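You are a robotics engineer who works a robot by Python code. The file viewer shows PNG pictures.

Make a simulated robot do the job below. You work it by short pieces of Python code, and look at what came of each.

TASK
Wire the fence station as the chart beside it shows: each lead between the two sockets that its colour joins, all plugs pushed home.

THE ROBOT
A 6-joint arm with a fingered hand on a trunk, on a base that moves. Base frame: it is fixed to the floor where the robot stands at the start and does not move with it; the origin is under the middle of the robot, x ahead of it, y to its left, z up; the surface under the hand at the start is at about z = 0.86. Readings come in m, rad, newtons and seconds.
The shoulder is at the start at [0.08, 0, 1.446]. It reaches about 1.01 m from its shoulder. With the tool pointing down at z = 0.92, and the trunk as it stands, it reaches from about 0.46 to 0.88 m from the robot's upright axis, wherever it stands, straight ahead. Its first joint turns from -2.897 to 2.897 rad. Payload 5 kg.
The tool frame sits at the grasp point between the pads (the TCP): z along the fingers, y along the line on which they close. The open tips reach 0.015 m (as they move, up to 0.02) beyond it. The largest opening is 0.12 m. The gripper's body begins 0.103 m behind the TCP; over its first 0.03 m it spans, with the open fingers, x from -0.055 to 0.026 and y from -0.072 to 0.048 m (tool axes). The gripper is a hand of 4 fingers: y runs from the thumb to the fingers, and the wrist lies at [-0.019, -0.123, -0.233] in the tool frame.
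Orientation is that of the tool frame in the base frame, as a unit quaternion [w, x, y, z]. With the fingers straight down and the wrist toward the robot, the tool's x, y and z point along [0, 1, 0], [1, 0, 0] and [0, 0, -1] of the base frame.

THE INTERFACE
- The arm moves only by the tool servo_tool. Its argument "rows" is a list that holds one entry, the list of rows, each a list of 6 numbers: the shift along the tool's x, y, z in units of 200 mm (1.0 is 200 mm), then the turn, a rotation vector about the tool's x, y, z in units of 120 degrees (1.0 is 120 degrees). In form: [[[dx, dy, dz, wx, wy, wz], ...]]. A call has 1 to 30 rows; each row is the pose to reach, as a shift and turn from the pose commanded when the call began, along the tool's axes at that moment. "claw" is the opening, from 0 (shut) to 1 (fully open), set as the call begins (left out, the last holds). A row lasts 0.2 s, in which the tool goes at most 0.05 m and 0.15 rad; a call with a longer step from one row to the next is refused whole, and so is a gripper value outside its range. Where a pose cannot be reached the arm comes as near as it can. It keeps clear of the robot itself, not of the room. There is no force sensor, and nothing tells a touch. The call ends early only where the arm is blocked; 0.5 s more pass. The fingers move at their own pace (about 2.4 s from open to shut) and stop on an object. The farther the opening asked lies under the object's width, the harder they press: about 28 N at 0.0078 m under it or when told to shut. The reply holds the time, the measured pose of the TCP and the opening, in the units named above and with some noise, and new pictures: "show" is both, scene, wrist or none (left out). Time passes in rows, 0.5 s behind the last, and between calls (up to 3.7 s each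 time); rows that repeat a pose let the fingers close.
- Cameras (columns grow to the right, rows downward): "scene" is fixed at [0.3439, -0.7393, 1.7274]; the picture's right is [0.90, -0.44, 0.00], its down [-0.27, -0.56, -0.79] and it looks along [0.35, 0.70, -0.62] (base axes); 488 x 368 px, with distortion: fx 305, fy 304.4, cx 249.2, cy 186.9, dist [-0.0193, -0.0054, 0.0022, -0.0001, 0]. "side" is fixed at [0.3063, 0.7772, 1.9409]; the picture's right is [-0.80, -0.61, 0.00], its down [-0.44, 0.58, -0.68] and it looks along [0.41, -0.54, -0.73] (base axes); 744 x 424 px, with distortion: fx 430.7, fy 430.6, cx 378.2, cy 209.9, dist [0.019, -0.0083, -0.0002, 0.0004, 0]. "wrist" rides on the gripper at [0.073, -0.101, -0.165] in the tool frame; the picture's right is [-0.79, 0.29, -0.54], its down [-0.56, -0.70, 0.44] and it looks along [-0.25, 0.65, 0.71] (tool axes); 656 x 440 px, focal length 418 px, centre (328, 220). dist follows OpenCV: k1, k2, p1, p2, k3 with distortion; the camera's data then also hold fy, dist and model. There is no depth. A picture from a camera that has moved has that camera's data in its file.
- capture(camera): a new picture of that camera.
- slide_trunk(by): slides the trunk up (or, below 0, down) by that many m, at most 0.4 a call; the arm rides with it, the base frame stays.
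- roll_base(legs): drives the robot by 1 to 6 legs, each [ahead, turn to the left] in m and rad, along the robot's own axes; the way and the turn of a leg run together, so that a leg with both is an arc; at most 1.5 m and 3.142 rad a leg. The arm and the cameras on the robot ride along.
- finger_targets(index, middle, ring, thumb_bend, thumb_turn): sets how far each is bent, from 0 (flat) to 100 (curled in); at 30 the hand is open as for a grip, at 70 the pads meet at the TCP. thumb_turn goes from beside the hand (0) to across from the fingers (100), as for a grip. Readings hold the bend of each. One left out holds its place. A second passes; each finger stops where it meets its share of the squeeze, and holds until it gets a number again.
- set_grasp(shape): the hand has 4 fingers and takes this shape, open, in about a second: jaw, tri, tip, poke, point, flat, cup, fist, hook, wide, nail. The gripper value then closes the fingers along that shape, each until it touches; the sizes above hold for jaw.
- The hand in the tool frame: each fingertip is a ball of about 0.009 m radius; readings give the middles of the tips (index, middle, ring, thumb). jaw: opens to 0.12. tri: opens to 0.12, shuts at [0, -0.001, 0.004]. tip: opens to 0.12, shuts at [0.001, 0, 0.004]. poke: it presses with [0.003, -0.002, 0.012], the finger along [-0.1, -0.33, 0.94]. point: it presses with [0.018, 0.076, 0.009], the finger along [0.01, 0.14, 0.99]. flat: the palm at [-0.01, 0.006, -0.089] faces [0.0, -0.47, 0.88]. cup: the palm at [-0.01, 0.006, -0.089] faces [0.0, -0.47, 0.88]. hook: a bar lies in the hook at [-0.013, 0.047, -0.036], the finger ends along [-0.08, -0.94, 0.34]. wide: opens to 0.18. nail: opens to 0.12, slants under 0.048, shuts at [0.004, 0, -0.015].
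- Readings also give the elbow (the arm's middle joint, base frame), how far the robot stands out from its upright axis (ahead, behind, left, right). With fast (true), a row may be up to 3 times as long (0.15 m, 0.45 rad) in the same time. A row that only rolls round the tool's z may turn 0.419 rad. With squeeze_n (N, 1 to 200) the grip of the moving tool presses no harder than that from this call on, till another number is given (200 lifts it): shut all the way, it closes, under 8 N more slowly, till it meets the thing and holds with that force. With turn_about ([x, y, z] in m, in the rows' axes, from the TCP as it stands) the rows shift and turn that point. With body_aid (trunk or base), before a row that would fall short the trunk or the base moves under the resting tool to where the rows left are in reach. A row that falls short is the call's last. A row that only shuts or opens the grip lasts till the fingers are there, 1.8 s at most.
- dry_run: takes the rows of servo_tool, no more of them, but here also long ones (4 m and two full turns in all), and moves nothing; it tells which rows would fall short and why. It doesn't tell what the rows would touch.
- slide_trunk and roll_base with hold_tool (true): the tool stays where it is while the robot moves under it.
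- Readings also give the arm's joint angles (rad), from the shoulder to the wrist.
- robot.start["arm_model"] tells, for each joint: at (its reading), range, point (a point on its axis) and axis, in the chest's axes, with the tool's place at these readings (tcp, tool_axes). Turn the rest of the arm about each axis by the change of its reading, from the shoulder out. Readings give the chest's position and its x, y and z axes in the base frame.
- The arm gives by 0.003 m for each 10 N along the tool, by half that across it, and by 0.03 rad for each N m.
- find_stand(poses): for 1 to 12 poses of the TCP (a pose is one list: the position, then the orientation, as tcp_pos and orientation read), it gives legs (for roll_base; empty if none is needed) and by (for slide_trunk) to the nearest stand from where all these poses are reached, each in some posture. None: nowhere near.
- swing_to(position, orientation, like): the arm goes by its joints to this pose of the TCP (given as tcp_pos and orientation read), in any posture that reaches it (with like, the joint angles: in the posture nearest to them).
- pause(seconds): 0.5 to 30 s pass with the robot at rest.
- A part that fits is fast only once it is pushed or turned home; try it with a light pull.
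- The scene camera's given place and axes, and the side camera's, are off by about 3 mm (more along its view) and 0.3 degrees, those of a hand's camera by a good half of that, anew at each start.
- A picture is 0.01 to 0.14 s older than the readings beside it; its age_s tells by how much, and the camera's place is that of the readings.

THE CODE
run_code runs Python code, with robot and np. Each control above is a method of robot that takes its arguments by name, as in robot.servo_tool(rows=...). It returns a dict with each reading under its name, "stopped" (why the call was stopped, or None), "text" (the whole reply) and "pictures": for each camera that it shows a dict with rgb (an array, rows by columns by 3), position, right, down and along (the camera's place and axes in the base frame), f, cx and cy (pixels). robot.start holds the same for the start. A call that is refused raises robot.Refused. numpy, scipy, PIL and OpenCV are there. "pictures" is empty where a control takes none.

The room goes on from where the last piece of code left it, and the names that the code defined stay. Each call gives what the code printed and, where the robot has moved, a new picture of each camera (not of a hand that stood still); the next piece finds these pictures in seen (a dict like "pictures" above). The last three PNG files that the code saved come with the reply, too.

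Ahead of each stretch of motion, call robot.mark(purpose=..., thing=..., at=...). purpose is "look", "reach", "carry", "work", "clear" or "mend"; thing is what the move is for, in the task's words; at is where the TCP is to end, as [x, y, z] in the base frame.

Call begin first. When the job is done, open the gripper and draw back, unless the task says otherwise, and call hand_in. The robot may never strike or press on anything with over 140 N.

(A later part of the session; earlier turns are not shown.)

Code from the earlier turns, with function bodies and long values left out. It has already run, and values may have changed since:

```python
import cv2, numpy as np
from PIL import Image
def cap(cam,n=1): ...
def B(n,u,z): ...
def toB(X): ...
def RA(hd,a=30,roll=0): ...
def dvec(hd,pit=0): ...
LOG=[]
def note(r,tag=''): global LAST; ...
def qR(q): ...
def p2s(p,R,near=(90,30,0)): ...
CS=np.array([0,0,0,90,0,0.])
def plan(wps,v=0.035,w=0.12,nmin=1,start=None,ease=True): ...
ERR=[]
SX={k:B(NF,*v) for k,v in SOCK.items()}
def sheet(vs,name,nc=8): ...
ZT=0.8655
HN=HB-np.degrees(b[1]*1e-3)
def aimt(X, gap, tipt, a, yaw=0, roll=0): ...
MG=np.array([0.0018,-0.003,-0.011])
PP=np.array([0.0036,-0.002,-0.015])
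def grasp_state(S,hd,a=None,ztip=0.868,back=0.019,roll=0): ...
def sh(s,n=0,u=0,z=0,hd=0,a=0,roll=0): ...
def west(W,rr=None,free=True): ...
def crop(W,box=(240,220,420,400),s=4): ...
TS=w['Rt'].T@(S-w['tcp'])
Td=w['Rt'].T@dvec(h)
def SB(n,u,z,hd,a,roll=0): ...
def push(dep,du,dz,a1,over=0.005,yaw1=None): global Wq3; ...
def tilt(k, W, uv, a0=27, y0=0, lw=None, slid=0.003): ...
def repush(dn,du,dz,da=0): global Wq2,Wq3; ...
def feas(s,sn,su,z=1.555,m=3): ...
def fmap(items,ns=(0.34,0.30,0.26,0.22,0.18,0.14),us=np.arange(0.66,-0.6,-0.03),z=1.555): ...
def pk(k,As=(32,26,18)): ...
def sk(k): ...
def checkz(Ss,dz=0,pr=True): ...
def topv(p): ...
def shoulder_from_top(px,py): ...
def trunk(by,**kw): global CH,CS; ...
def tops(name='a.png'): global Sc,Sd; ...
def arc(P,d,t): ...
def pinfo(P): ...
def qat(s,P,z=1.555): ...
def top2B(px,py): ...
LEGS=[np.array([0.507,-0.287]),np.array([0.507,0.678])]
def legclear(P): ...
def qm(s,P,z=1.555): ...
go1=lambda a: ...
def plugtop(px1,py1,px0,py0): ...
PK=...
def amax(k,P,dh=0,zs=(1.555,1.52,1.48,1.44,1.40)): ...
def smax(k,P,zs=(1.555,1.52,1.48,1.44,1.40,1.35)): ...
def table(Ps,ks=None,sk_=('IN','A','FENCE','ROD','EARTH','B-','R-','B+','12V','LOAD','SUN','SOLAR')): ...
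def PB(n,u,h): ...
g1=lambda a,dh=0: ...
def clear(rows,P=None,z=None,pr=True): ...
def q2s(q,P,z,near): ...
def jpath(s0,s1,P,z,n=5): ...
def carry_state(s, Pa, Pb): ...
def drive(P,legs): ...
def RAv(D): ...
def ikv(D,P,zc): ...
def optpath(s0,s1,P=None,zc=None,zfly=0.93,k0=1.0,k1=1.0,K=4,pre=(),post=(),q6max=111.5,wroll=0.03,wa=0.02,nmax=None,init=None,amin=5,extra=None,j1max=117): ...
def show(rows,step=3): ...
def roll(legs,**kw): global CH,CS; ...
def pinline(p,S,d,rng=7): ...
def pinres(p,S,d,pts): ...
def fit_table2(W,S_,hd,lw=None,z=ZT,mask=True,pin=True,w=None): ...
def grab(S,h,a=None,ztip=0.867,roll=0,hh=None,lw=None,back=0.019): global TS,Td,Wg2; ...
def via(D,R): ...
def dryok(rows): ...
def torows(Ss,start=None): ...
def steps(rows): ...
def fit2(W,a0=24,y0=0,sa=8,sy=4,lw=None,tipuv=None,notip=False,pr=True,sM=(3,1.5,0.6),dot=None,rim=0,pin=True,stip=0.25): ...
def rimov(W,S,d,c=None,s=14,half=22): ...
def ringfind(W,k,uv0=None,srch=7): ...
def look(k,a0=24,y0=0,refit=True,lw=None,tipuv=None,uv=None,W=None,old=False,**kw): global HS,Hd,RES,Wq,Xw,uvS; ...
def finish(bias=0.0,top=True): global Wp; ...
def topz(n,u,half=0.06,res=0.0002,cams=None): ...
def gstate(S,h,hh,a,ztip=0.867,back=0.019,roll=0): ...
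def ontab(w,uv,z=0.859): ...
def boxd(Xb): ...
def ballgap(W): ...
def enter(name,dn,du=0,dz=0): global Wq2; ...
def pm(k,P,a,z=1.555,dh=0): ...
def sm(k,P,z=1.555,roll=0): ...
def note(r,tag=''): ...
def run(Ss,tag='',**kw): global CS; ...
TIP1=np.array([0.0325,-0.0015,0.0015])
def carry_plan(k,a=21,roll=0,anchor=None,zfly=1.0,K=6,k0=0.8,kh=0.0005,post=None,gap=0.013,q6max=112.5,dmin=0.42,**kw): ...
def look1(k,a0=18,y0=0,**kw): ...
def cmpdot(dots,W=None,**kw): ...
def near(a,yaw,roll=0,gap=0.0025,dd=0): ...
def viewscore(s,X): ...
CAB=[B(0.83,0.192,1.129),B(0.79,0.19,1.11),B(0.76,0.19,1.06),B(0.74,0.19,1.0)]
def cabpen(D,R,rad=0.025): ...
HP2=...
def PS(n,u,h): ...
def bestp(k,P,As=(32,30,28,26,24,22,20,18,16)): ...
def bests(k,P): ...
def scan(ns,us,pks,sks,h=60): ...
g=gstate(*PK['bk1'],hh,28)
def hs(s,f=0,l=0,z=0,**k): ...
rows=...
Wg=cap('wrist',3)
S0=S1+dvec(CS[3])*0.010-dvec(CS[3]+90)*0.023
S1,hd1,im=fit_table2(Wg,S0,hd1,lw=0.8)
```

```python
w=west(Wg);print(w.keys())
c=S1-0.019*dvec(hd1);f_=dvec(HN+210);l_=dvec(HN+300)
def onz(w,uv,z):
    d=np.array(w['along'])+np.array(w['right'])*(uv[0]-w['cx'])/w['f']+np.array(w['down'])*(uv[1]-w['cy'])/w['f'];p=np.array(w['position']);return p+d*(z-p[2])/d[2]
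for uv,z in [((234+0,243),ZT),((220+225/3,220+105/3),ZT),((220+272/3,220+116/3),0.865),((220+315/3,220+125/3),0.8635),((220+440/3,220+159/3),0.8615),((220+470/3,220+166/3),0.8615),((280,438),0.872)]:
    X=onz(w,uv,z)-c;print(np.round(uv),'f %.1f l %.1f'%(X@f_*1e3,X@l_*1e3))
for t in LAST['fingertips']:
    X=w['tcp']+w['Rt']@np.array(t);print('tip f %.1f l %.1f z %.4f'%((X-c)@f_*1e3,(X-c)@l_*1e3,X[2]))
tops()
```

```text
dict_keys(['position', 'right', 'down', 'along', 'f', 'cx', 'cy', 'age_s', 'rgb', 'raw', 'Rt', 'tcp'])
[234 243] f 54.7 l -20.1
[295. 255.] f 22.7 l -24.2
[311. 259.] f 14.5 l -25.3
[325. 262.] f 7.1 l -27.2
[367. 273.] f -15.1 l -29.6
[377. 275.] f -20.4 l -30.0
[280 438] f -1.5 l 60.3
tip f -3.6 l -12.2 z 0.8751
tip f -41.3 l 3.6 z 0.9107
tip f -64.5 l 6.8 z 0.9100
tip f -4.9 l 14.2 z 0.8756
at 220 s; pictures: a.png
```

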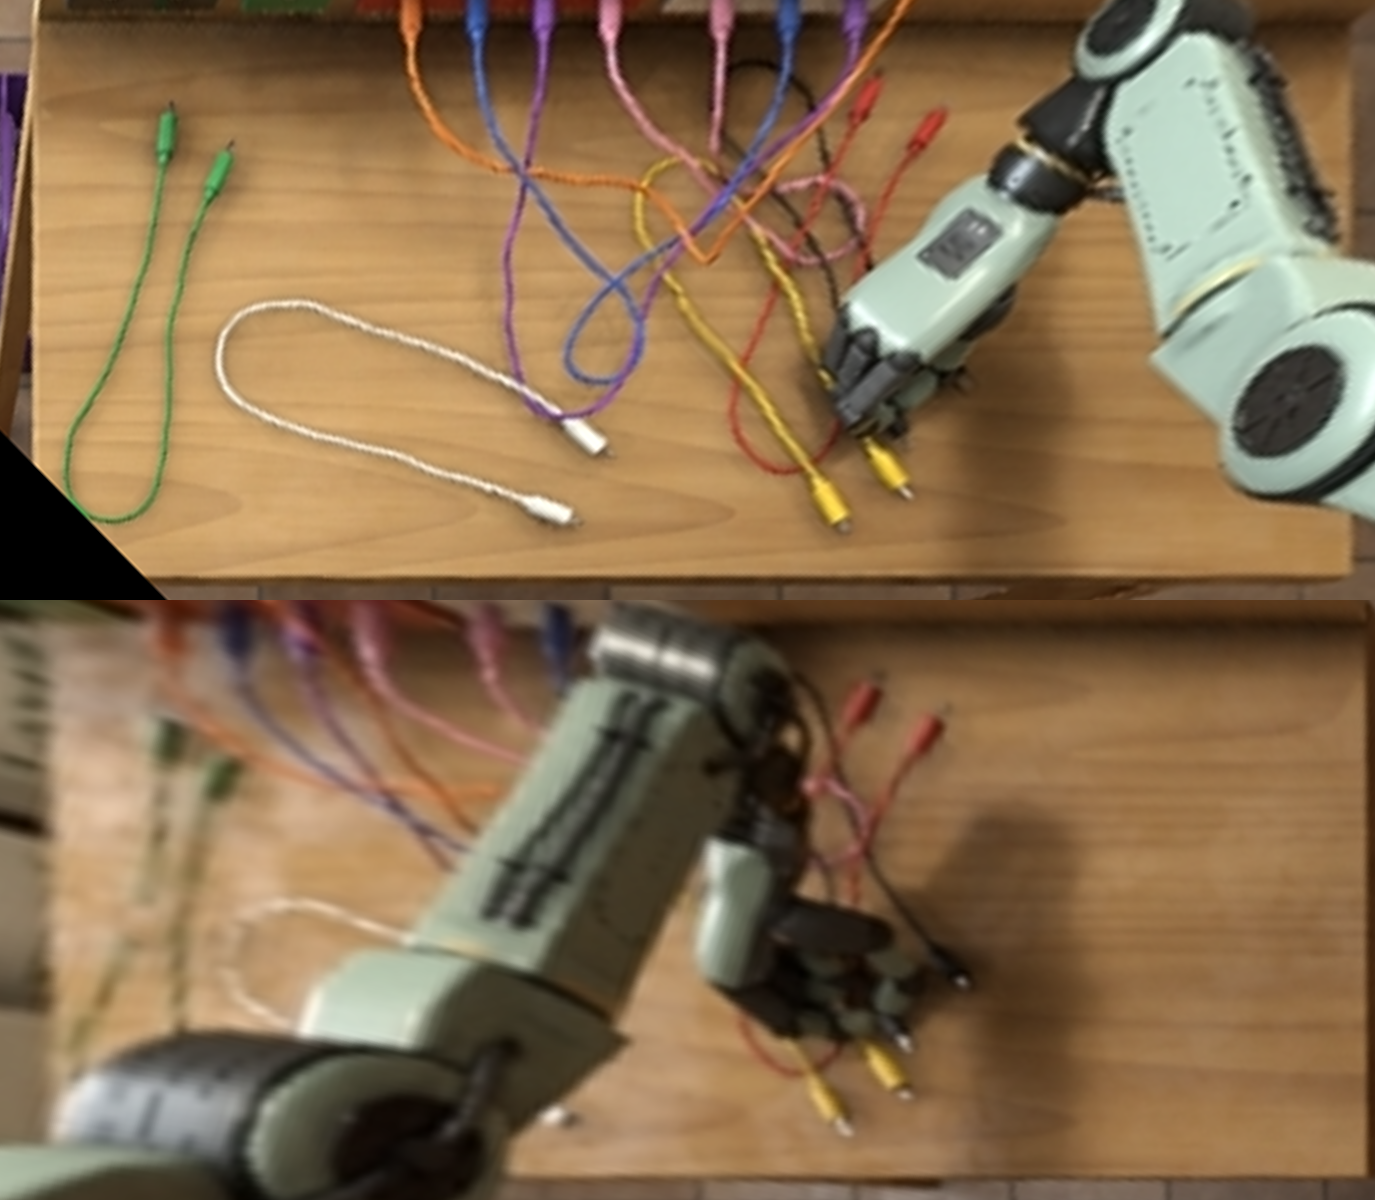

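```python
def grab2(S,h,a=28,hh=None,claw=0.14,lw=None,back=0.019,dl=0.0,ztip=0.867,pre=None):
    global TS,Td,Wg2
    w0=west(Wg);off=w0['tcp']-CS[:3];off[2]=0
    hh=h if hh is None else hh
    X=S-off*0.3-dvec(h)*back+dvec(hh+90)*dl
    gs=grasp_state(X+dvec(hh)*0.019,hh,a=a,ztip=ztip)
    rows=np.array([hs(gs,z=0.009),hs(gs,z=0.008),hs(gs,z=0.003),gs]);assert clear(rows)[:,0].min()>0.5
    r=run(rows,'down',claw=claw)
    Wg1=cap('wrist',1)
    e=toB(ERR[-1][:3])
    if e[2]>0.004: sheet([crop(Wg1,s=3)],'g.png');print('HIGH');return
    r=run([CS.copy()],'close5',claw=0.0,squeeze_n=5);print(r['bend'])
    Wg2=cap('wrist',1);Wg2=cap('wrist',3)
    w=west(Wg2)
    S,h,im=fit_table2(Wg2,S,(h+hh)/2,lw=lw)
    TS=w['Rt'].T@(S-w['tcp']);Td=w['Rt'].T@dvec(h);print('S',TS*1e3,'M',(TS-0.018*Td)*1e3,np.degrees([np.arctan2(Td[2],Td[0]),np.arcsin(Td[1])]),'tcp z',w['tcp'][2],'PP z',(w['tcp']+w['Rt']@PP)[2])
    sheet([crop(Wg1,s=3),crop(Wg2,s=3),im],'g.png')
robot.mark(purpose='mend',thing='black lead, first plug',at=gstate(S1,hd1,HN+210.5,28)[:3].tolist())
grab2(S1,hd1,a=28,hh=HN+210.5,claw=0.14,lw=0.8,dl=0.0005)
```

```text
rows 4 joint margin 2.6(row 0) hand 141 cam 255 wrist 146 | over table hand 27 cam 173 q [  41.   27.    0.   40.   17. -112. -117.] [  41.   28.    0.   44.   17. -110. -116.]
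down t 221.2 stop None tcpB [0.6104 0.0393 0.8549] open 0.0177 q [  41.   28.    0.   40.   17. -111. -116.] chest [ 0.1939 -0.0025  1.5544]
   errB mm [-0.8  1.1  2.8] deg [-0.08  0.19 -0.13] tips [[3.2, 17.6, -15.2], [3.4, -17.8, -17.1]]
close5 t 222.1 stop None tcpB [0.6118 0.0413 0.855 ] open 0.0107 q [  41.   28.    0.   41.   17. -111. -116.] chest [ 0.1943 -0.0022  1.5542]
   errB mm [0.6 3.1 2.9] deg [-0.08  0.19 -0.13] tips [[4.7, 13.6, -15.7], [4.4, -15.6, -17.5]]
[74.0, 93.0, 96.0, 48.0, 100.0]
[(443, [-3.0, 4.0, 199.1]), (144, [-3.4, 2.1, 184.2])]
plug [0.5952 0.0331 0.8655] hd rel 206.6
S [19.6464  2.0077 -1.7513] M [  3.8096   0.8478 -10.2278] [28.1573  3.6944] tcp z 0.85467984713286 PP z 0.8695935440454954
at 222 s; pictures: scene, wrist, side, g.png
```

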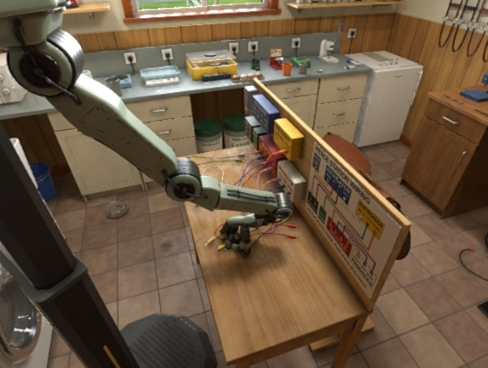

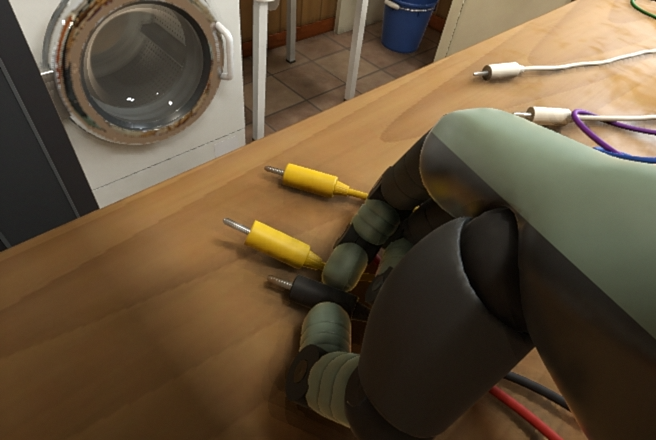

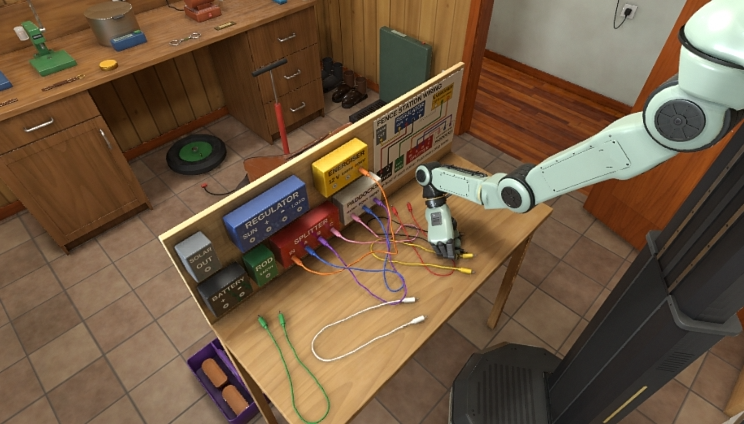

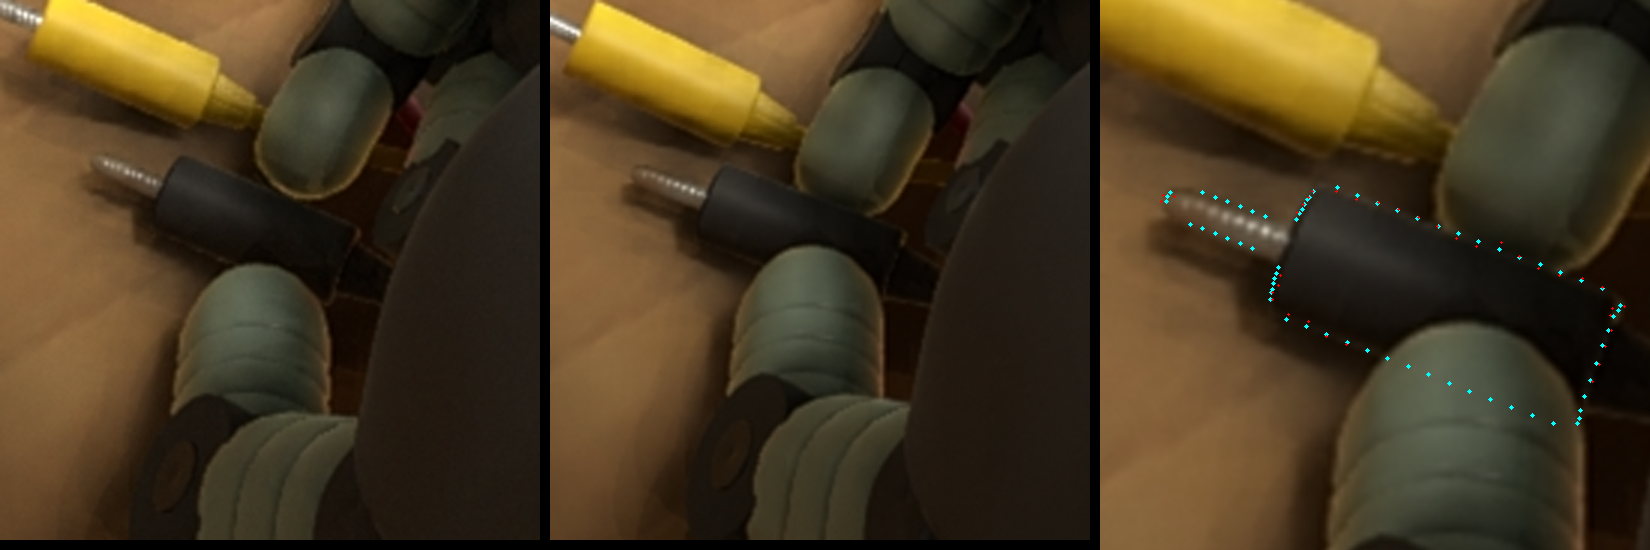

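```python
print(MG,PP,TIP1)
for i,(tag,r_) in enumerate([(x[0],x[1]) for x in LOG]):
    if tag=='close5': print(i,'tcp z %.4f'%r_['tcp_pos'][2],'a',p2s(np.array(r_['tcp_pos']),qR(r_['orientation']),CS[3:])[4].round(1),np.round(np.array(r_['fingertips'])[[0,3]]*1e3,1).tolist())
w=west(Wg2);c=B(0.5952,0.0331,ZT)-0.019*dvec(HN+207)
for uv,z in [((240+(578-550)/3,220+38/3),ZT),((240+(745-550)/3,220+110/3),ZT),((240+(800-550)/3,220+135/3),0.864),((240+(935-550)/3,220+170/3),0.8615)]:
    X=onz(w,uv,z)-c;print(np.round(uv),'f %.1f l %.1f'%(X@f_*1e3,X@l_*1e3))
for t in LAST['fingertips']:
    X=w['tcp']+w['Rt']@np.array(t);print('tip f %.1f l %.1f z %.4f'%((X-c)@f_*1e3,(X-c)@l_*1e3,X[2]))
im=crop(Wg2,(260,220,410,340),8).astype(np.float32);Image.fromarray((255*(im/255)**0.55).astype(np.uint8)).save('g.png')
```

```text
[ 0.0018 -0.003  -0.011 ] [ 0.0036 -0.002  -0.015 ] [ 0.0325 -0.0015  0.0015]
9 tcp z 0.8754 a 30.0 [[2.1, 11.2, 4.5], [1.1, -14.3, 4.4]]
14 tcp z 0.8581 a 25.2 [[4.6, 9.9, -13.7], [2.6, -16.0, -16.7]]
16 tcp z 0.8546 a 25.1 [[4.4, 11.5, -13.8], [2.9, -16.5, -17.3]]
34 tcp z 0.8549 a 27.9 [[5.4, 11.6, -14.0], [2.7, -16.6, -17.3]]
44 tcp z 0.8545 a 32.0 [[4.9, 12.2, -13.8], [3.0, -16.0, -16.6]]
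53 tcp z 0.8538 a 30.1 [[4.8, 12.5, -13.8], [3.7, -17.0, -17.3]]
65 tcp z 0.8550 a 32.1 [[4.4, 11.8, -13.5], [3.3, -16.4, -17.1]]
79 tcp z 0.8553 a 27.9 [[5.2, 12.7, -13.6], [4.0, -15.8, -16.8]]
92 tcp z 0.8567 a 34.4 [[5.3, 10.8, -14.5], [3.4, -15.7, -17.1]]
104 tcp z 0.8535 a 27.0 [[4.5, 12.1, -13.9], [3.1, -17.0, -16.8]]
116 tcp z 0.8588 a 28.0 [[4.3, 11.6, -14.5], [6.7, -14.6, -17.1]]
119 tcp z 0.8550 a 28.2 [[4.7, 13.6, -15.7], [4.4, -15.6, -17.5]]
[249. 233.] f 51.4 l -23.1
[305. 257.] f 19.7 l -19.3
[323. 265.] f 9.8 l -19.0
[368. 277.] f -13.2 l -22.3
tip f -0.7 l -12.7 z 0.8708
tip f -34.6 l 6.0 z 0.9000
tip f -57.6 l 8.6 z 0.8976
tip f -2.0 l 16.5 z 0.8721
at 222 s; pictures: g.png
```

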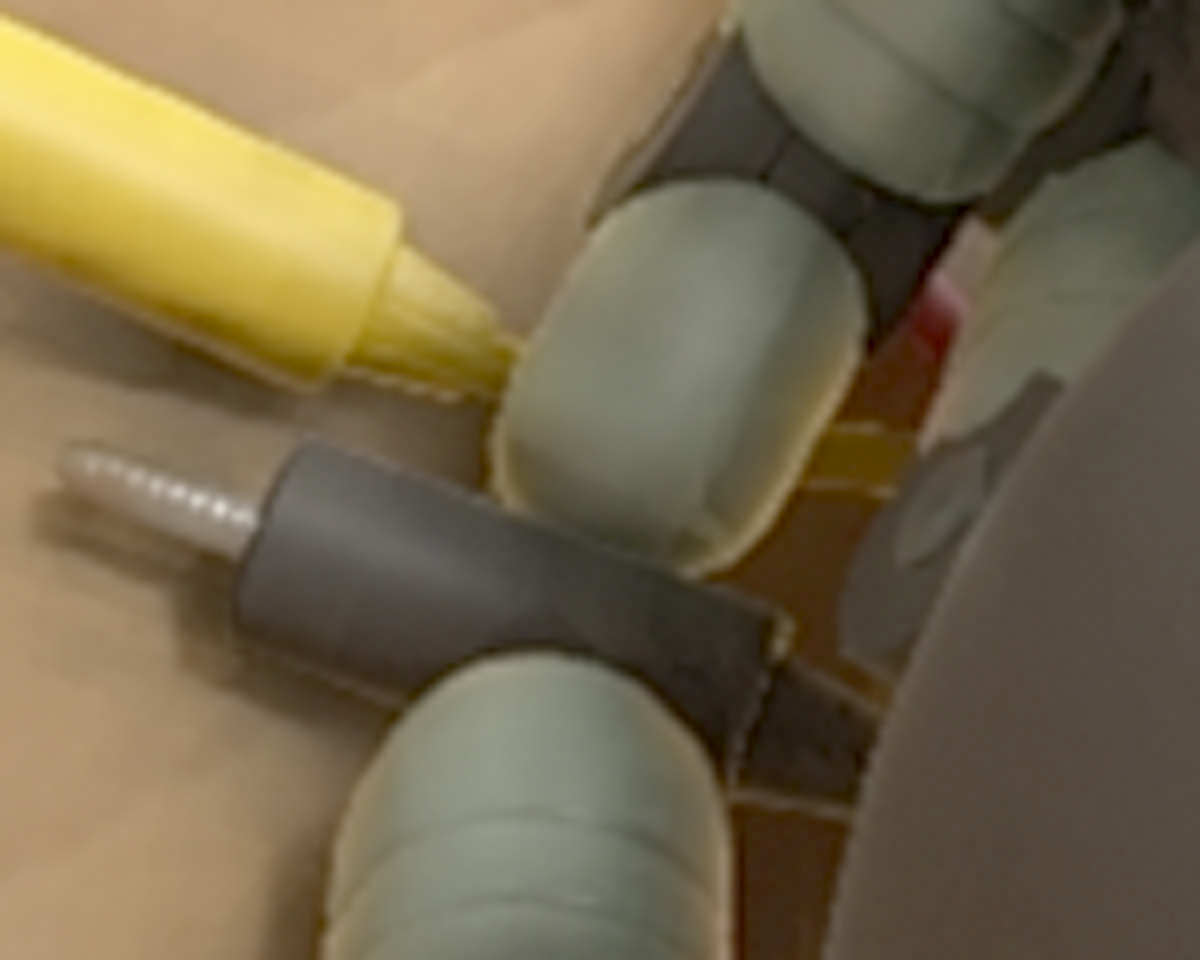

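```python
print(LEGS)
PK['ye2']=(B(0.5595,0.030,ZT),HN+205)
scan([0.22,0.24,0.26,0.28],[0.30,0.33,0.36,0.39,0.42],['ye1','ye2','rd1','rd2','gr1','gr2','wh1'],['B-','B+','ROD','SUN','SOLAR','R+','R-','EARTH','12V','LOAD'],h=75)
```

```text
[array([ 0.507, -0.287]), array([0.507, 0.678])]
          ye1    ye2    rd1    rd2    gr1    gr2    wh1    B-     B+     ROD    SUN    SOLAR  R+     R-     EARTH  12V    LOAD  
0.22 0.30 24/0   16/2   32/8   32/8   -      -      26/0   3/8r8  3/18r8 3/0r8  3/0    3/2r8  3/0    3/0    3/0    3/0    3/0    leg 0.55
0.22 0.33 18/0   -      32/8   32/8   32/18  32/18  26/0   3/5r8  3/12r8 3/0r4  3/0    3/0r4  3/0    3/0    3/0    3/0    3/0    leg 0.53
0.22 0.36 20/2   -      32/8   32/8   32/15  32/15  26/0   3/2r8  3/8r8  3/0    3/0    3/0    3/0    3/0    3/0    3/0    3/0    leg 0.50
0.22 0.39 -      -      32/12  32/12  32/12  32/12  24/0   3/0r8  3/5r4  3/0    3/0    3/0    3/0    3/0    3/0    3/0    3/0    leg 0.48
0.22 0.42 -      -      32/12  32/12  32/8   32/12  22/0   3/0    3/0r8  3/0    3/0    3/0    3/0    3/0    3/0    3/0    3/0    leg 0.46
0.24 0.30 28/0   -      32/5   32/5   32/18  -      -      3/5r8  3/15r8 3/0r4  3/0    3/0r4  3/0    3/0    3/0    3/0    3/0    leg 0.54
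0.24 0.33 24/0   -      32/5   32/5   32/15  32/15  -      3/2r8  3/8r8  3/0    3/0    3/0    3/0    3/0    3/0    3/0    3/0    leg 0.51
0.24 0.36 18/0   -      32/8   32/5   32/12  32/12  -      3/0r8  3/5r8  3/0    3/0    3/0    3/0    3/0    3/0    3/0    3/0    leg 0.49
0.24 0.39 20/2   -      32/8   32/8   32/8   32/12  -      3/0    3/0r8  3/0    3/0    3/0    3/0    3/0    3/0    3/0    3/0    leg 0.47
0.24 0.42 -      -      32/8   32/8   32/5   32/8   28/0   3/0    3/0r4  3/0    3/0    3/0    3/0    3/0    3/0    3/0    3/0    leg 0.44
0.26 0.30 -      20/0   32/2   32/2   32/15  32/18  -      3/2r8  3/8r8  3/0    1/0r8  3/0    1/0r8  2/0    3/0    3/0    3/0    leg 0.53
0.26 0.33 -      -      32/5   32/2   32/12  32/15  -      3/0r8  3/5r8  3/0    1/0r8  3/0    1/0    3/0    3/0    3/0    3/0    leg 0.50
0.26 0.36 24/0   -      32/5   32/5   32/8   32/12  -      3/0    3/2r8  3/0    1/0r8  2/0r8  2/0    3/0    3/0    3/0    3/0    leg 0.48
0.26 0.39 18/0   -      32/5   32/5   32/5   32/8   -      3/0    3/0r4  3/0    2/0    1/0r8  3/0    3/0    3/0    3/0    3/0    leg 0.45
0.26 0.42 18/2   -      32/5   32/8   32/5   32/5   -      3/0    3/0    3/0    3/0    1/0r8  3/0    3/0    3/0    3/0    3/0    leg 0.43
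0.28 0.30 -      24/0   32/0   32/0   32/15  32/15  -      3/0r8  3/5r8  3/0    -      2/0r8  -      -      3/0    3/0    2/0    leg 0.52
0.28 0.33 -      18/0   32/2   32/0   32/12  32/12  -      3/0r4  3/2r8  3/0    -      1/0r8  -      1/0    3/0    3/0    3/0    leg 0.49
0.28 0.36 -      18/2   32/2   32/2   32/8   32/8   -      3/0    3/0r4  3/0    -      -      1/0    2/0    3/0    3/0    3/0    leg 0.47
0.28 0.39 22/0   -      32/2   32/2   32/5   32/8   -      3/0    3/0    3/0    -      -      2/0    3/0    3/0    3/0    3/0    leg 0.44
0.28 0.42 -      -      32/5   32/5   32/2   32/5   -      3/0    3/0    3/0    1/0    -      3/0    3/0    3/0    3/0    3/0    leg 0.42
at 222 s; pictures: none, as the robot has not moved
```

```python
from scipy.optimize import least_squares
P0=np.array(LAST['robot x, y, heading']);PL=PS(0.24,0.40,80)
def legs2(P0,P1,d1=0.06):
    f=lambda x:(drive(P0,[(d1,x[0]),(x[1],x[2])])-P1)*[1,1,0.3]
    x=least_squares(f,[1.0,0.27,-0.2]).x;return [[d1,float(x[0])],[float(x[1]),float(x[2])]]
legs=legs2(P0,PL);print(legs,pinfo(drive(P0,legs)))
def basepath(P0,legs,m=6):
    out=[P0];Pc=P0
    for d,t in legs:
        out+=[arc(Pc,d*f,t*f) for f in np.linspace(0,1,m+1)[1:]];Pc=out[-1]
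    return out
BP=basepath(P0,legs)
for n_,u_,z_,h_,a_ in[(0.64,0.22,0.98,20,24),(0.66,0.28,0.98,20,24),(0.66,0.28,0.98,40,24),(0.68,0.30,0.97,15,24),(0.64,0.25,0.96,40,24)]:
    s=SB(n_,u_,z_,HN+h_,a_);print((n_,u_,z_,h_,a_),[round(qm(s,P_)[0]) for P_ in BP],qm(s,BP[0])[1].round(),qm(s,BP[-1])[1].round())
print([round(sm('B-',PL,1.555,r_),1) for r_ in(0,4,8)])
```

```text
[[0.06, 1.069674644241973], [0.2723346982410925, -0.29418841681149605]] base n0.226 u0.321 sh n0.240 u0.400 hdrel 80
(0.64, 0.22, 0.98, 20, 24) [16, 18, 19, 21, 23, 25, 27, 32, 37, 40, 34, 27, 20] [-12.  -5.   0. 108. -44. -99. 117.] [102. -15.   0. 117. -15. -62.  59.]
(0.66, 0.28, 0.98, 20, 24) [14, 15, 16, 18, 20, 22, 23, 27, 31, 35, 40, 40, 33] [ -16.    3.    0.   99.  -44. -101.  120.] [ 89. -15.   0. 117. -24. -66.  72.]
(0.66, 0.28, 0.98, 40, 24) [29, 30, 32, 34, 35, 37, 39, 43, 46, 41, 35, 28, 21] [-12.  -4.   0. 107. -40. -86. 103.] [101. -15.   0. 117.  -1. -59.  38.]
(0.68, 0.3, 0.97, 15, 24) [13, 14, 15, 16, 18, 19, 21, 24, 27, 31, 36, 40, 40] [ -16.    9.    0.   90.  -44. -102.  126.] [ 82. -11.   0. 112. -31. -70.  84.]
(0.64, 0.25, 0.96, 40, 24) [32, 34, 36, 38, 40, 42, 43, 48, 42, 35, 28, 21, 14] [-11.  -9.   0. 109. -40. -83. 104.] [108. -16.   0. 115.   6. -56.  29.]
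[np.float64(10.4), np.float64(20.9), np.float64(23.7)]
at 222 s; pictures: none, as the robot has not moved
```

```python
s1=SB(0.655,0.25,0.985,HN+25,24);l1=sh(CS,z=0.003);l2=sh(CS,z=0.011)
wps=optpath(l2,s1,zfly=0.96,k0=0.8,k1=0.2,K=5,q6max=112.5,extra=lambda D,R:cabpen(D,R,0.04))
rows=np.vstack([l1,l2,plan(wps,start=l2,v=0.04,w=0.14)]);out=clear(rows);show(rows,3);print(steps(rows),out[:,0].round()); print(dryok(rows))
```

```text
rows 27 joint margin 2.1(row 1) hand 131 cam 255 wrist 146 | over table hand 30 cam 176 q [ -13.  -21.    0.   41.  -43. -113. -116.] [ 58.  28.   0. 121.  46. -56. 113.]
    [0.611 0.038 0.855] [211.  28.   0.]
    [0.612 0.038 0.87 ] [199.  30.  -0.]
    [0.613 0.043 0.89 ] [175.  32.  -1.]
    [0.617 0.059 0.921] [152.  30.  -1.]
    [0.621 0.084 0.953] [128.  28.  -0.]
    [0.628 0.117 0.971] [105.  27.  -0.]
    [0.635 0.155 0.978] [81. 26. -0.]
    [0.643 0.195 0.981] [58. 25.  0.]
    [0.652 0.235 0.984] [34. 24.  0.]
    [0.655 0.25  0.985] [25. 24.  0.]
(np.float64(0.013802523353589925), np.float64(0.1374308023155041)) [ 4.  2.  2.  2.  2.  3.  3.  4.  5.  8. 11. 15. 19. 24. 31. 38. 45. 47. 46. 45. 45. 47. 43. 34. 26. 21. 18.]
1 would fall short: row 19, 20, 21, 22, 23, 24, 25, 26, 27, 28 (row 19: the arm would meet the robot's body; short by 0.015 m and 0.157 rad; another posture of the arm reaches the last pose; with body_aid the robot looks for a place from which the rows are in reach)
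fingertips at the last pose, as now bent (base frame): [[0.685, 0.152, 1.0], [0.646, 0.158, 1.04], [0.623, 0.154, 1.039], [0.674, 0.178, 1.003]]
False
at 223 s; pictures: scene, wrist, side
```

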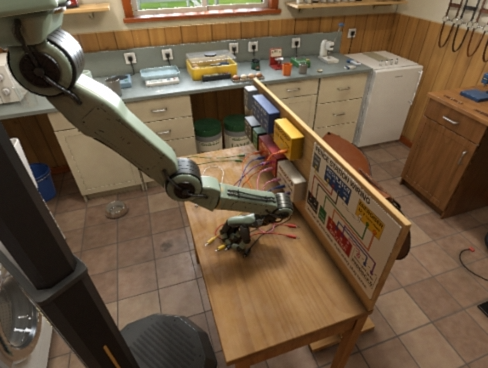

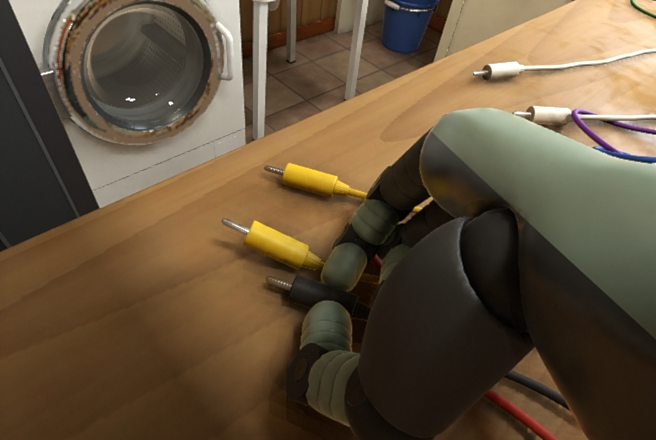

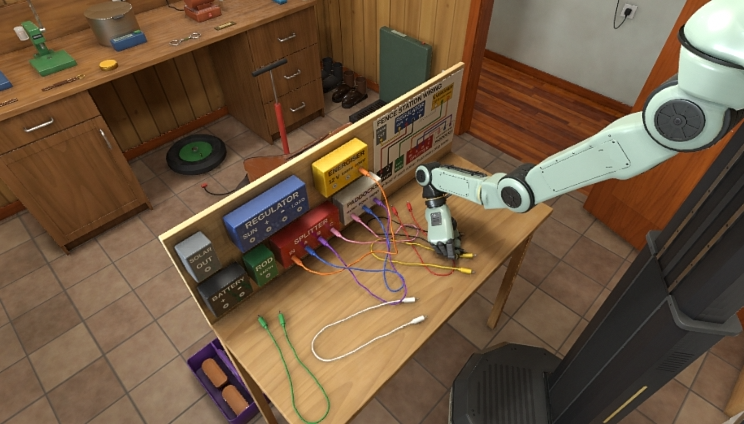

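```python
print(out[15:22,6:].round())
def q1pen(D,R,lim=-10,P=None,zc=None):
    P=np.array(LAST['robot x, y, heading']) if P is None else P
    q,d,_,_=ikv(D,P,LAST['chest position'][2] if zc is None else zc);return np.maximum(lim-q[:,1],0)*0.5
s1=SB(0.665,0.27,0.975,HN+25,24)
wps=optpath(l2,s1,zfly=0.95,k0=0.8,k1=0.2,K=6,q6max=112.5,extra=lambda D,R:np.r_[cabpen(D,R,0.03),q1pen(D,R,-12)])
rows=np.vstack([l1,l2,plan(wps,start=l2,v=0.04,w=0.14)]);out=clear(rows);show(rows,3);print(steps(rows),out[:,0].round()); print(dryok(rows))
print([qm(s1,P_)[1][:2].round().tolist() for P_ in BP]);print(np.round([toB(c) for c in CAB],3))
```

```text
[[ 51. -13.   0. 113.  39. -77. -21.]
 [ 46. -16.   0. 116.  33. -70. -11.]
 [ 40. -19.   0. 119.  26. -63.   2.]
 [ 32. -20.   0. 120.  14. -58.  18.]
 [ 24. -21.   0. 121.   1. -56.  38.]
 [ 15. -21.   0. 121. -13. -58.  57.]
 [  7. -19.   0. 120. -24. -64.  74.]]
rows 30 joint margin 2.1(row 1) hand 43 cam 141 wrist 134 | over table hand 30 cam 176 q [ -14.   -7.    0.   41.  -43. -113. -116.] [ 54.  28.   0. 114.  40. -78. 115.]
    [0.611 0.038 0.855] [211.  28.   0.]
    [0.613 0.038 0.872] [199.  30.  -1.]
    [0.634 0.041 0.902] [176.  31.  -1.]
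    [0.68  0.041 0.952] [153.  28.   3.]
    [0.719 0.043 0.978] [135.  28.  16.]
    [0.735 0.059 0.988] [118.  28.  32.]
    [0.729 0.101 0.989] [96. 27. 36.]
    [0.711 0.152 0.986] [74. 26. 27.]
    [0.692 0.202 0.981] [53. 25. 16.]
    [0.672 0.252 0.977] [33. 24.  4.]
    [0.665 0.27  0.975] [25. 24.  0.]
(np.float64(0.023871848487415227), np.float64(0.15548221700248188)) [ 4.  2.  2.  2.  2.  2.  3.  3.  5.  7.  9. 10. 10. 10.  9.  9.  8.  9. 12. 15. 20. 25. 30. 35. 37. 37. 33. 27. 22. 19.]
True
[[-14.0, 1.0], [-2.0, -1.0], [11.0, -2.0], [24.0, -3.0], [37.0, -3.0], [50.0, -3.0], [63.0, -2.0], [66.0, -5.0], [70.0, -8.0], [75.0, -10.0], [81.0, -12.0], [87.0, -14.0], [93.0, -14.0]]
[[0.83  0.192 1.129]
 [0.79  0.19  1.11 ]
 [0.76  0.19  1.06 ]
 [0.74  0.19  1.   ]]
at 223 s; pictures: scene, wrist, side
```

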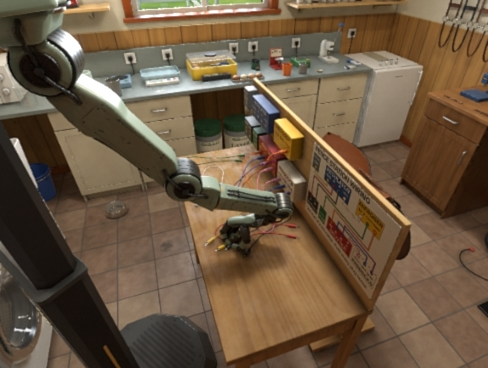

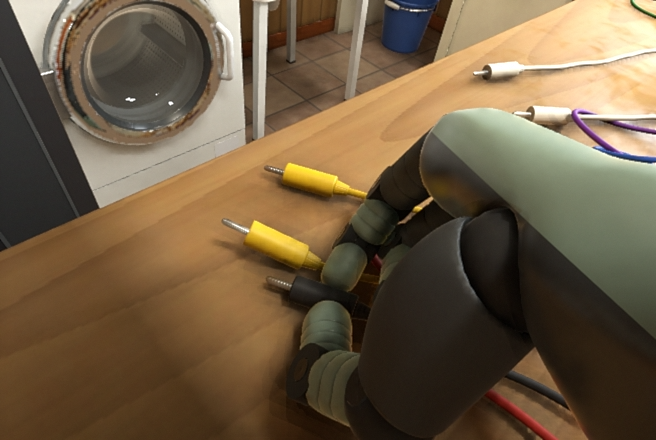

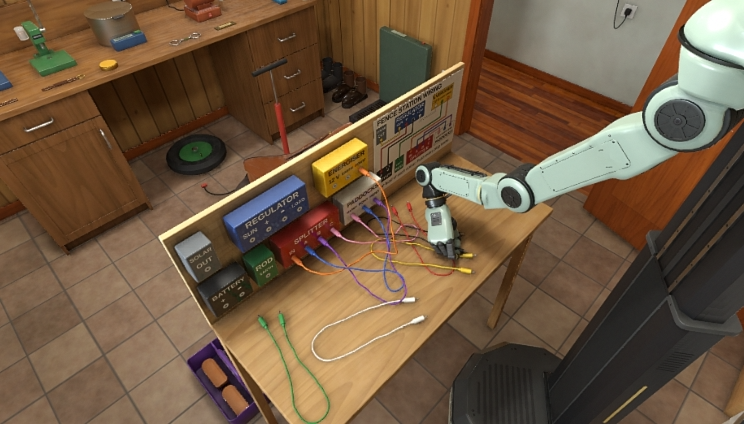

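```python
s1=SB(0.67,0.27,0.965,HN+25,24)
wps=[SB(0.613,0.038,0.878,HN+192,31),SB(0.635,0.045,0.925,HN+152,29),SB(0.675,0.09,0.955,HN+110,22),SB(0.678,0.18,0.962,HN+66,21),s1]
rows=np.vstack([l1,l2,plan(wps,start=l2,v=0.04,w=0.14)]);out=clear(rows);show(rows,3);print(steps(rows),out[:,0].round(),out[:,7].round()); print(dryok(rows))
Rr=np.array([RA(*s[3:]) for s in rows]);hp_=rows[:,None,:3]+np.einsum('nij,kj->nki',Rr,HP2);print(np.linalg.norm(hp_[:,:,None]-np.array(CAB)[None,None],axis=3).min((1,2)).round(3))
print([qm(s1,P_)[1][:2].round().tolist() for P_ in BP])
```

```text
rows 27 joint margin 1.7(row 4) hand 120 cam 255 wrist 146 | over table hand 30 cam 176 q [ -13.  -15.    0.   41.  -43. -113. -116.] [ 57.  28.   0. 115.  44. -58. 116.]
    [0.611 0.038 0.855] [211.  28.   0.]
    [0.613 0.038 0.874] [199.  30.   0.]
    [0.623 0.041 0.898] [175.  30.   0.]
    [0.638 0.05  0.923] [152.  28.   0.]
    [0.658 0.071 0.942] [128.  25.   0.]
    [0.673 0.104 0.954] [105.  22.   0.]
    [0.677 0.15  0.96 ] [81. 21.  0.]
    [0.675 0.2   0.962] [58. 22.  0.]
    [0.672 0.251 0.964] [34. 23.  0.]
    [0.67  0.27  0.965] [25. 24.  0.]
(np.float64(0.017200837295375342), np.float64(0.13795181372087373)) [ 4.  2.  2.  2.  2.  2.  3.  4.  6.  9. 13. 17. 22. 28. 34. 41. 47. 53. 52. 51. 52. 49. 43. 35. 28. 23. 21.] [ 28.  27.  26.  26.  24.  22.  20.  17.  15.  12.   9.   6.   2.  -1.  -4.  -7. -10. -12. -14. -15. -14. -13. -10.  -7.  -4.  -0.   1.]
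True
[0.147 0.144 0.14  0.134 0.13  0.126 0.125 0.126 0.128 0.126 0.121 0.115 0.11  0.105 0.099 0.093 0.086 0.077 0.068 0.06  0.053 0.048 0.046 0.05
 0.059 0.068 0.073]
[[-13.0, 1.0], [-1.0, -1.0], [12.0, -2.0], [24.0, -2.0], [37.0, -3.0], [50.0, -2.0], [63.0, -1.0], [67.0, -5.0], [71.0, -7.0], [75.0, -10.0], [81.0, -12.0], [87.0, -13.0], [93.0, -14.0]]
at 223 s; pictures: scene, wrist, side
```

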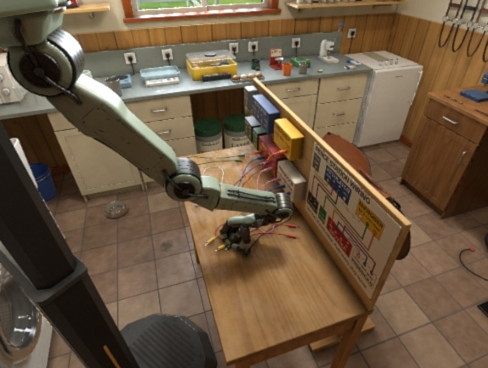

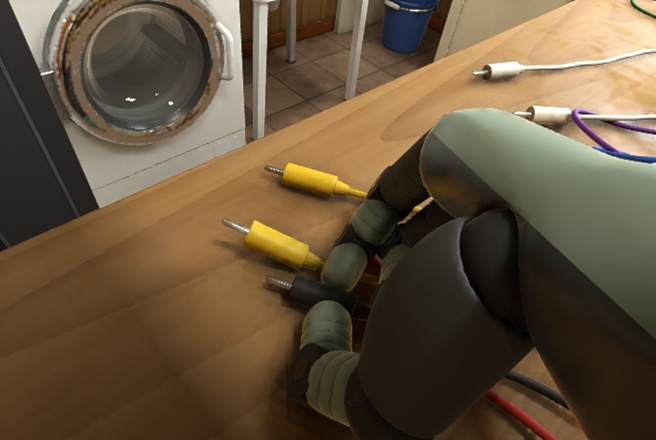

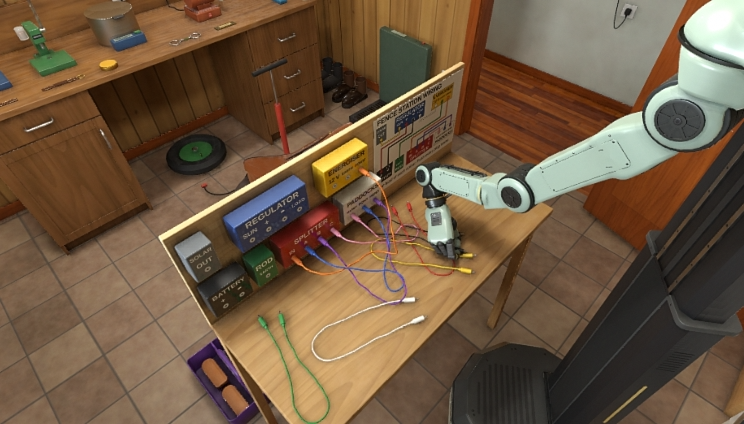

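```python
robot.mark(purpose='carry',thing='black lead, first plug, to BATTERY -',at=aimt(SX['B-'],0.013,TIP1,22,0,0)[:3].tolist())
r=run(rows,'carry',claw=0.0,squeeze_n=24)
tops()
```

```text
carry t 228.8 stop None tcpB [0.6682 0.2716 0.9654] open 0.0048 q [-13.   1.   0.  99. -43. -95. 116.] chest [ 0.1948 -0.0024  1.5544]
   errB mm [-1.8  1.6  0.4] deg [-0.34  0.08  0.01] tips [[4.8, 11.0, -14.9], [2.7, -13.9, -17.6]]
at 229 s; pictures: scene, wrist, side, a.png
```

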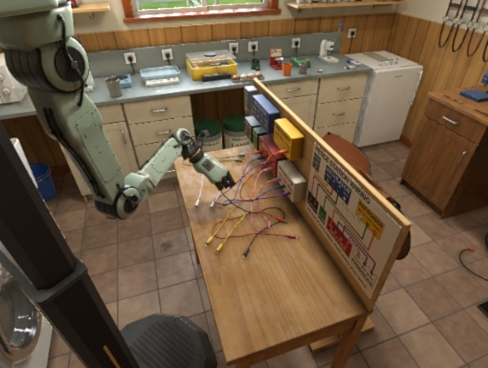

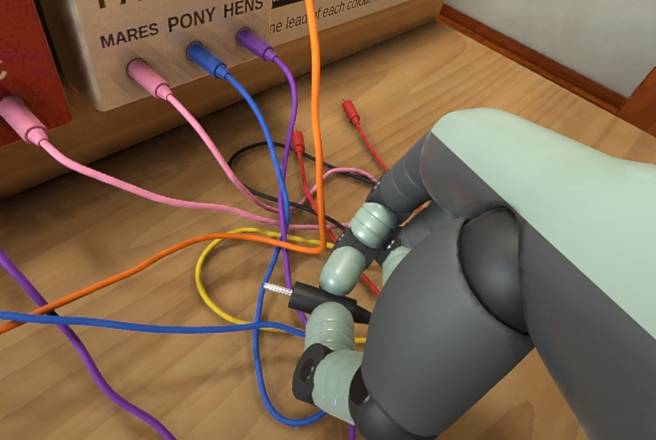

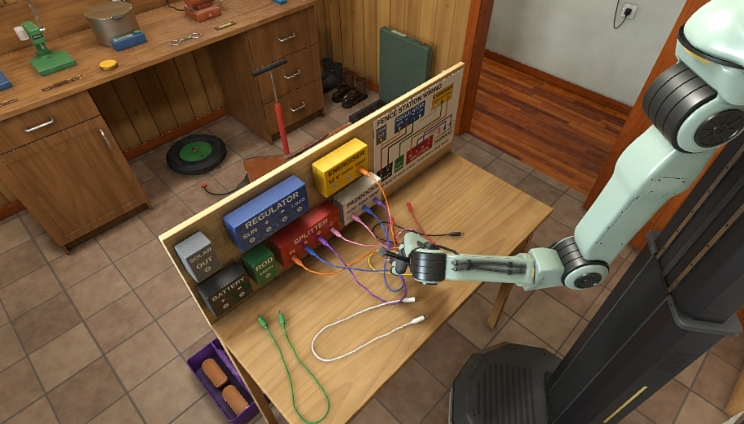

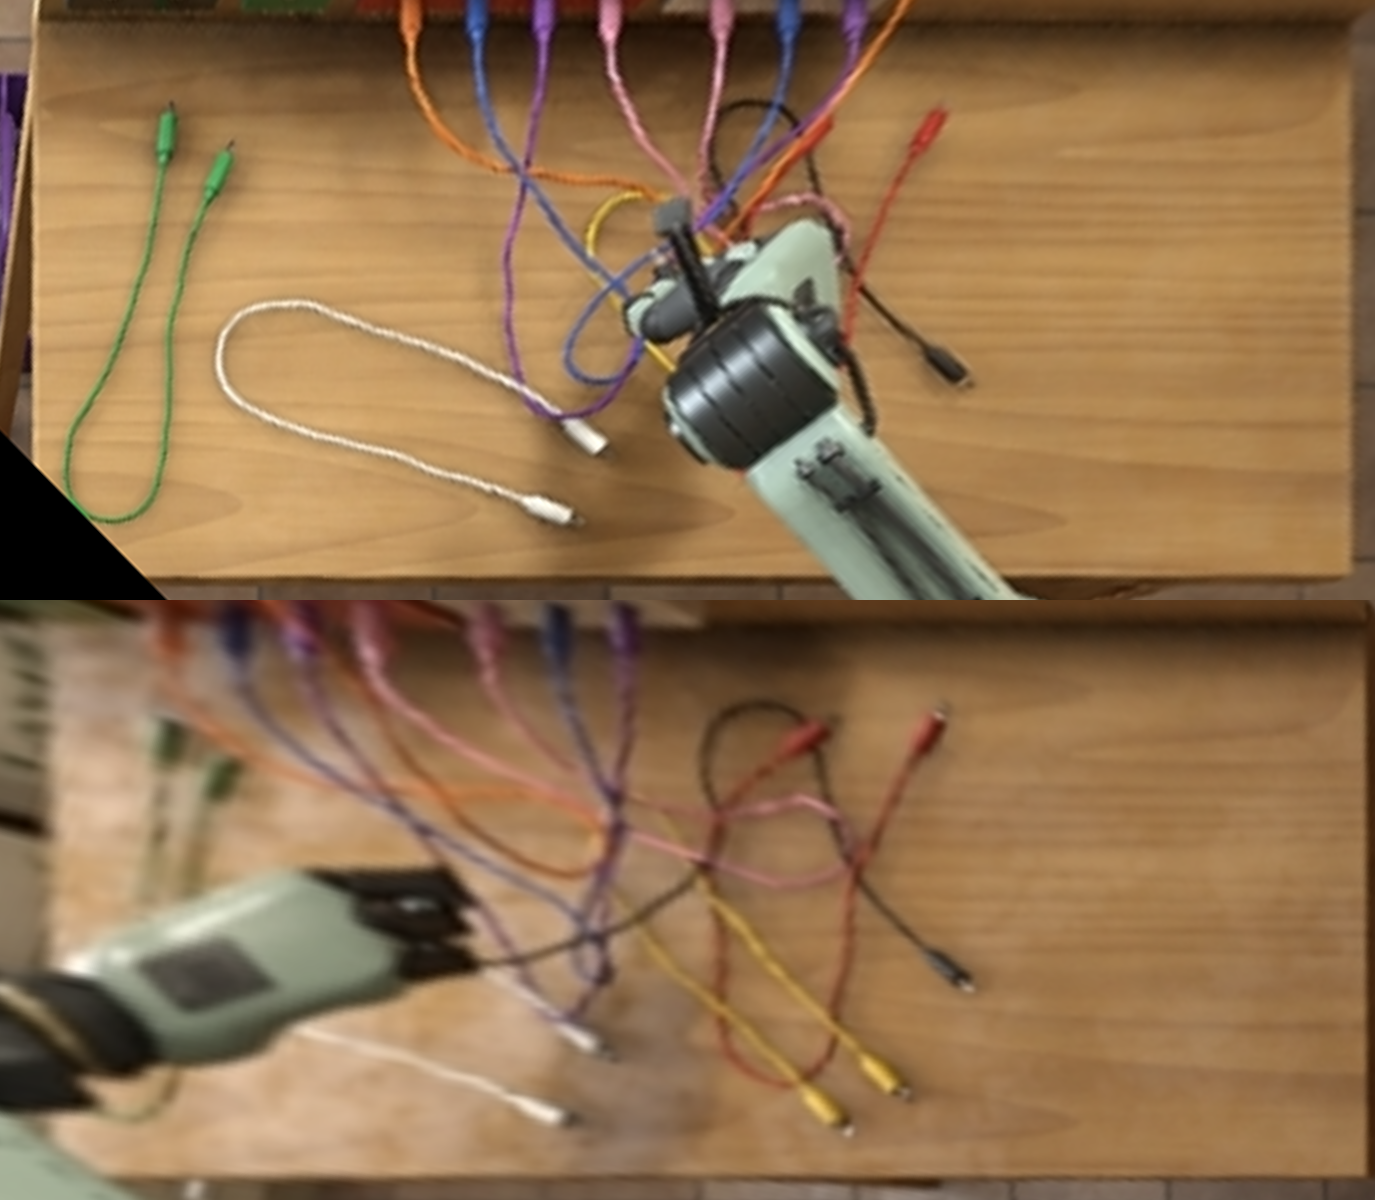

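```python
Wx=cap('wrist',4)
def gam(im,g=0.7): return (255*(im/255.)**g).astype(np.uint8)
a=gam(crop(Wx,(180,110,420,350),5))
Sc=cap('scene',6);b=gam(crop(Sc,(200,170,310,280),11)[:1200,:1200])
sheet([a,b],'b.png')
```

```text
at 230 s; pictures: none, as the robot has not moved
```

View /b.png

```text
The path /b.png does not exist. Please provide a valid path.
```

```python
import os;print(os.getcwd(),os.path.getsize('b.png'))
Image.fromarray(a).save('b.png');Image.fromarray(b).save('c.png')
```

```text
/workdir/runs/start0 1854835
at 230 s; pictures: b.png, c.png
```

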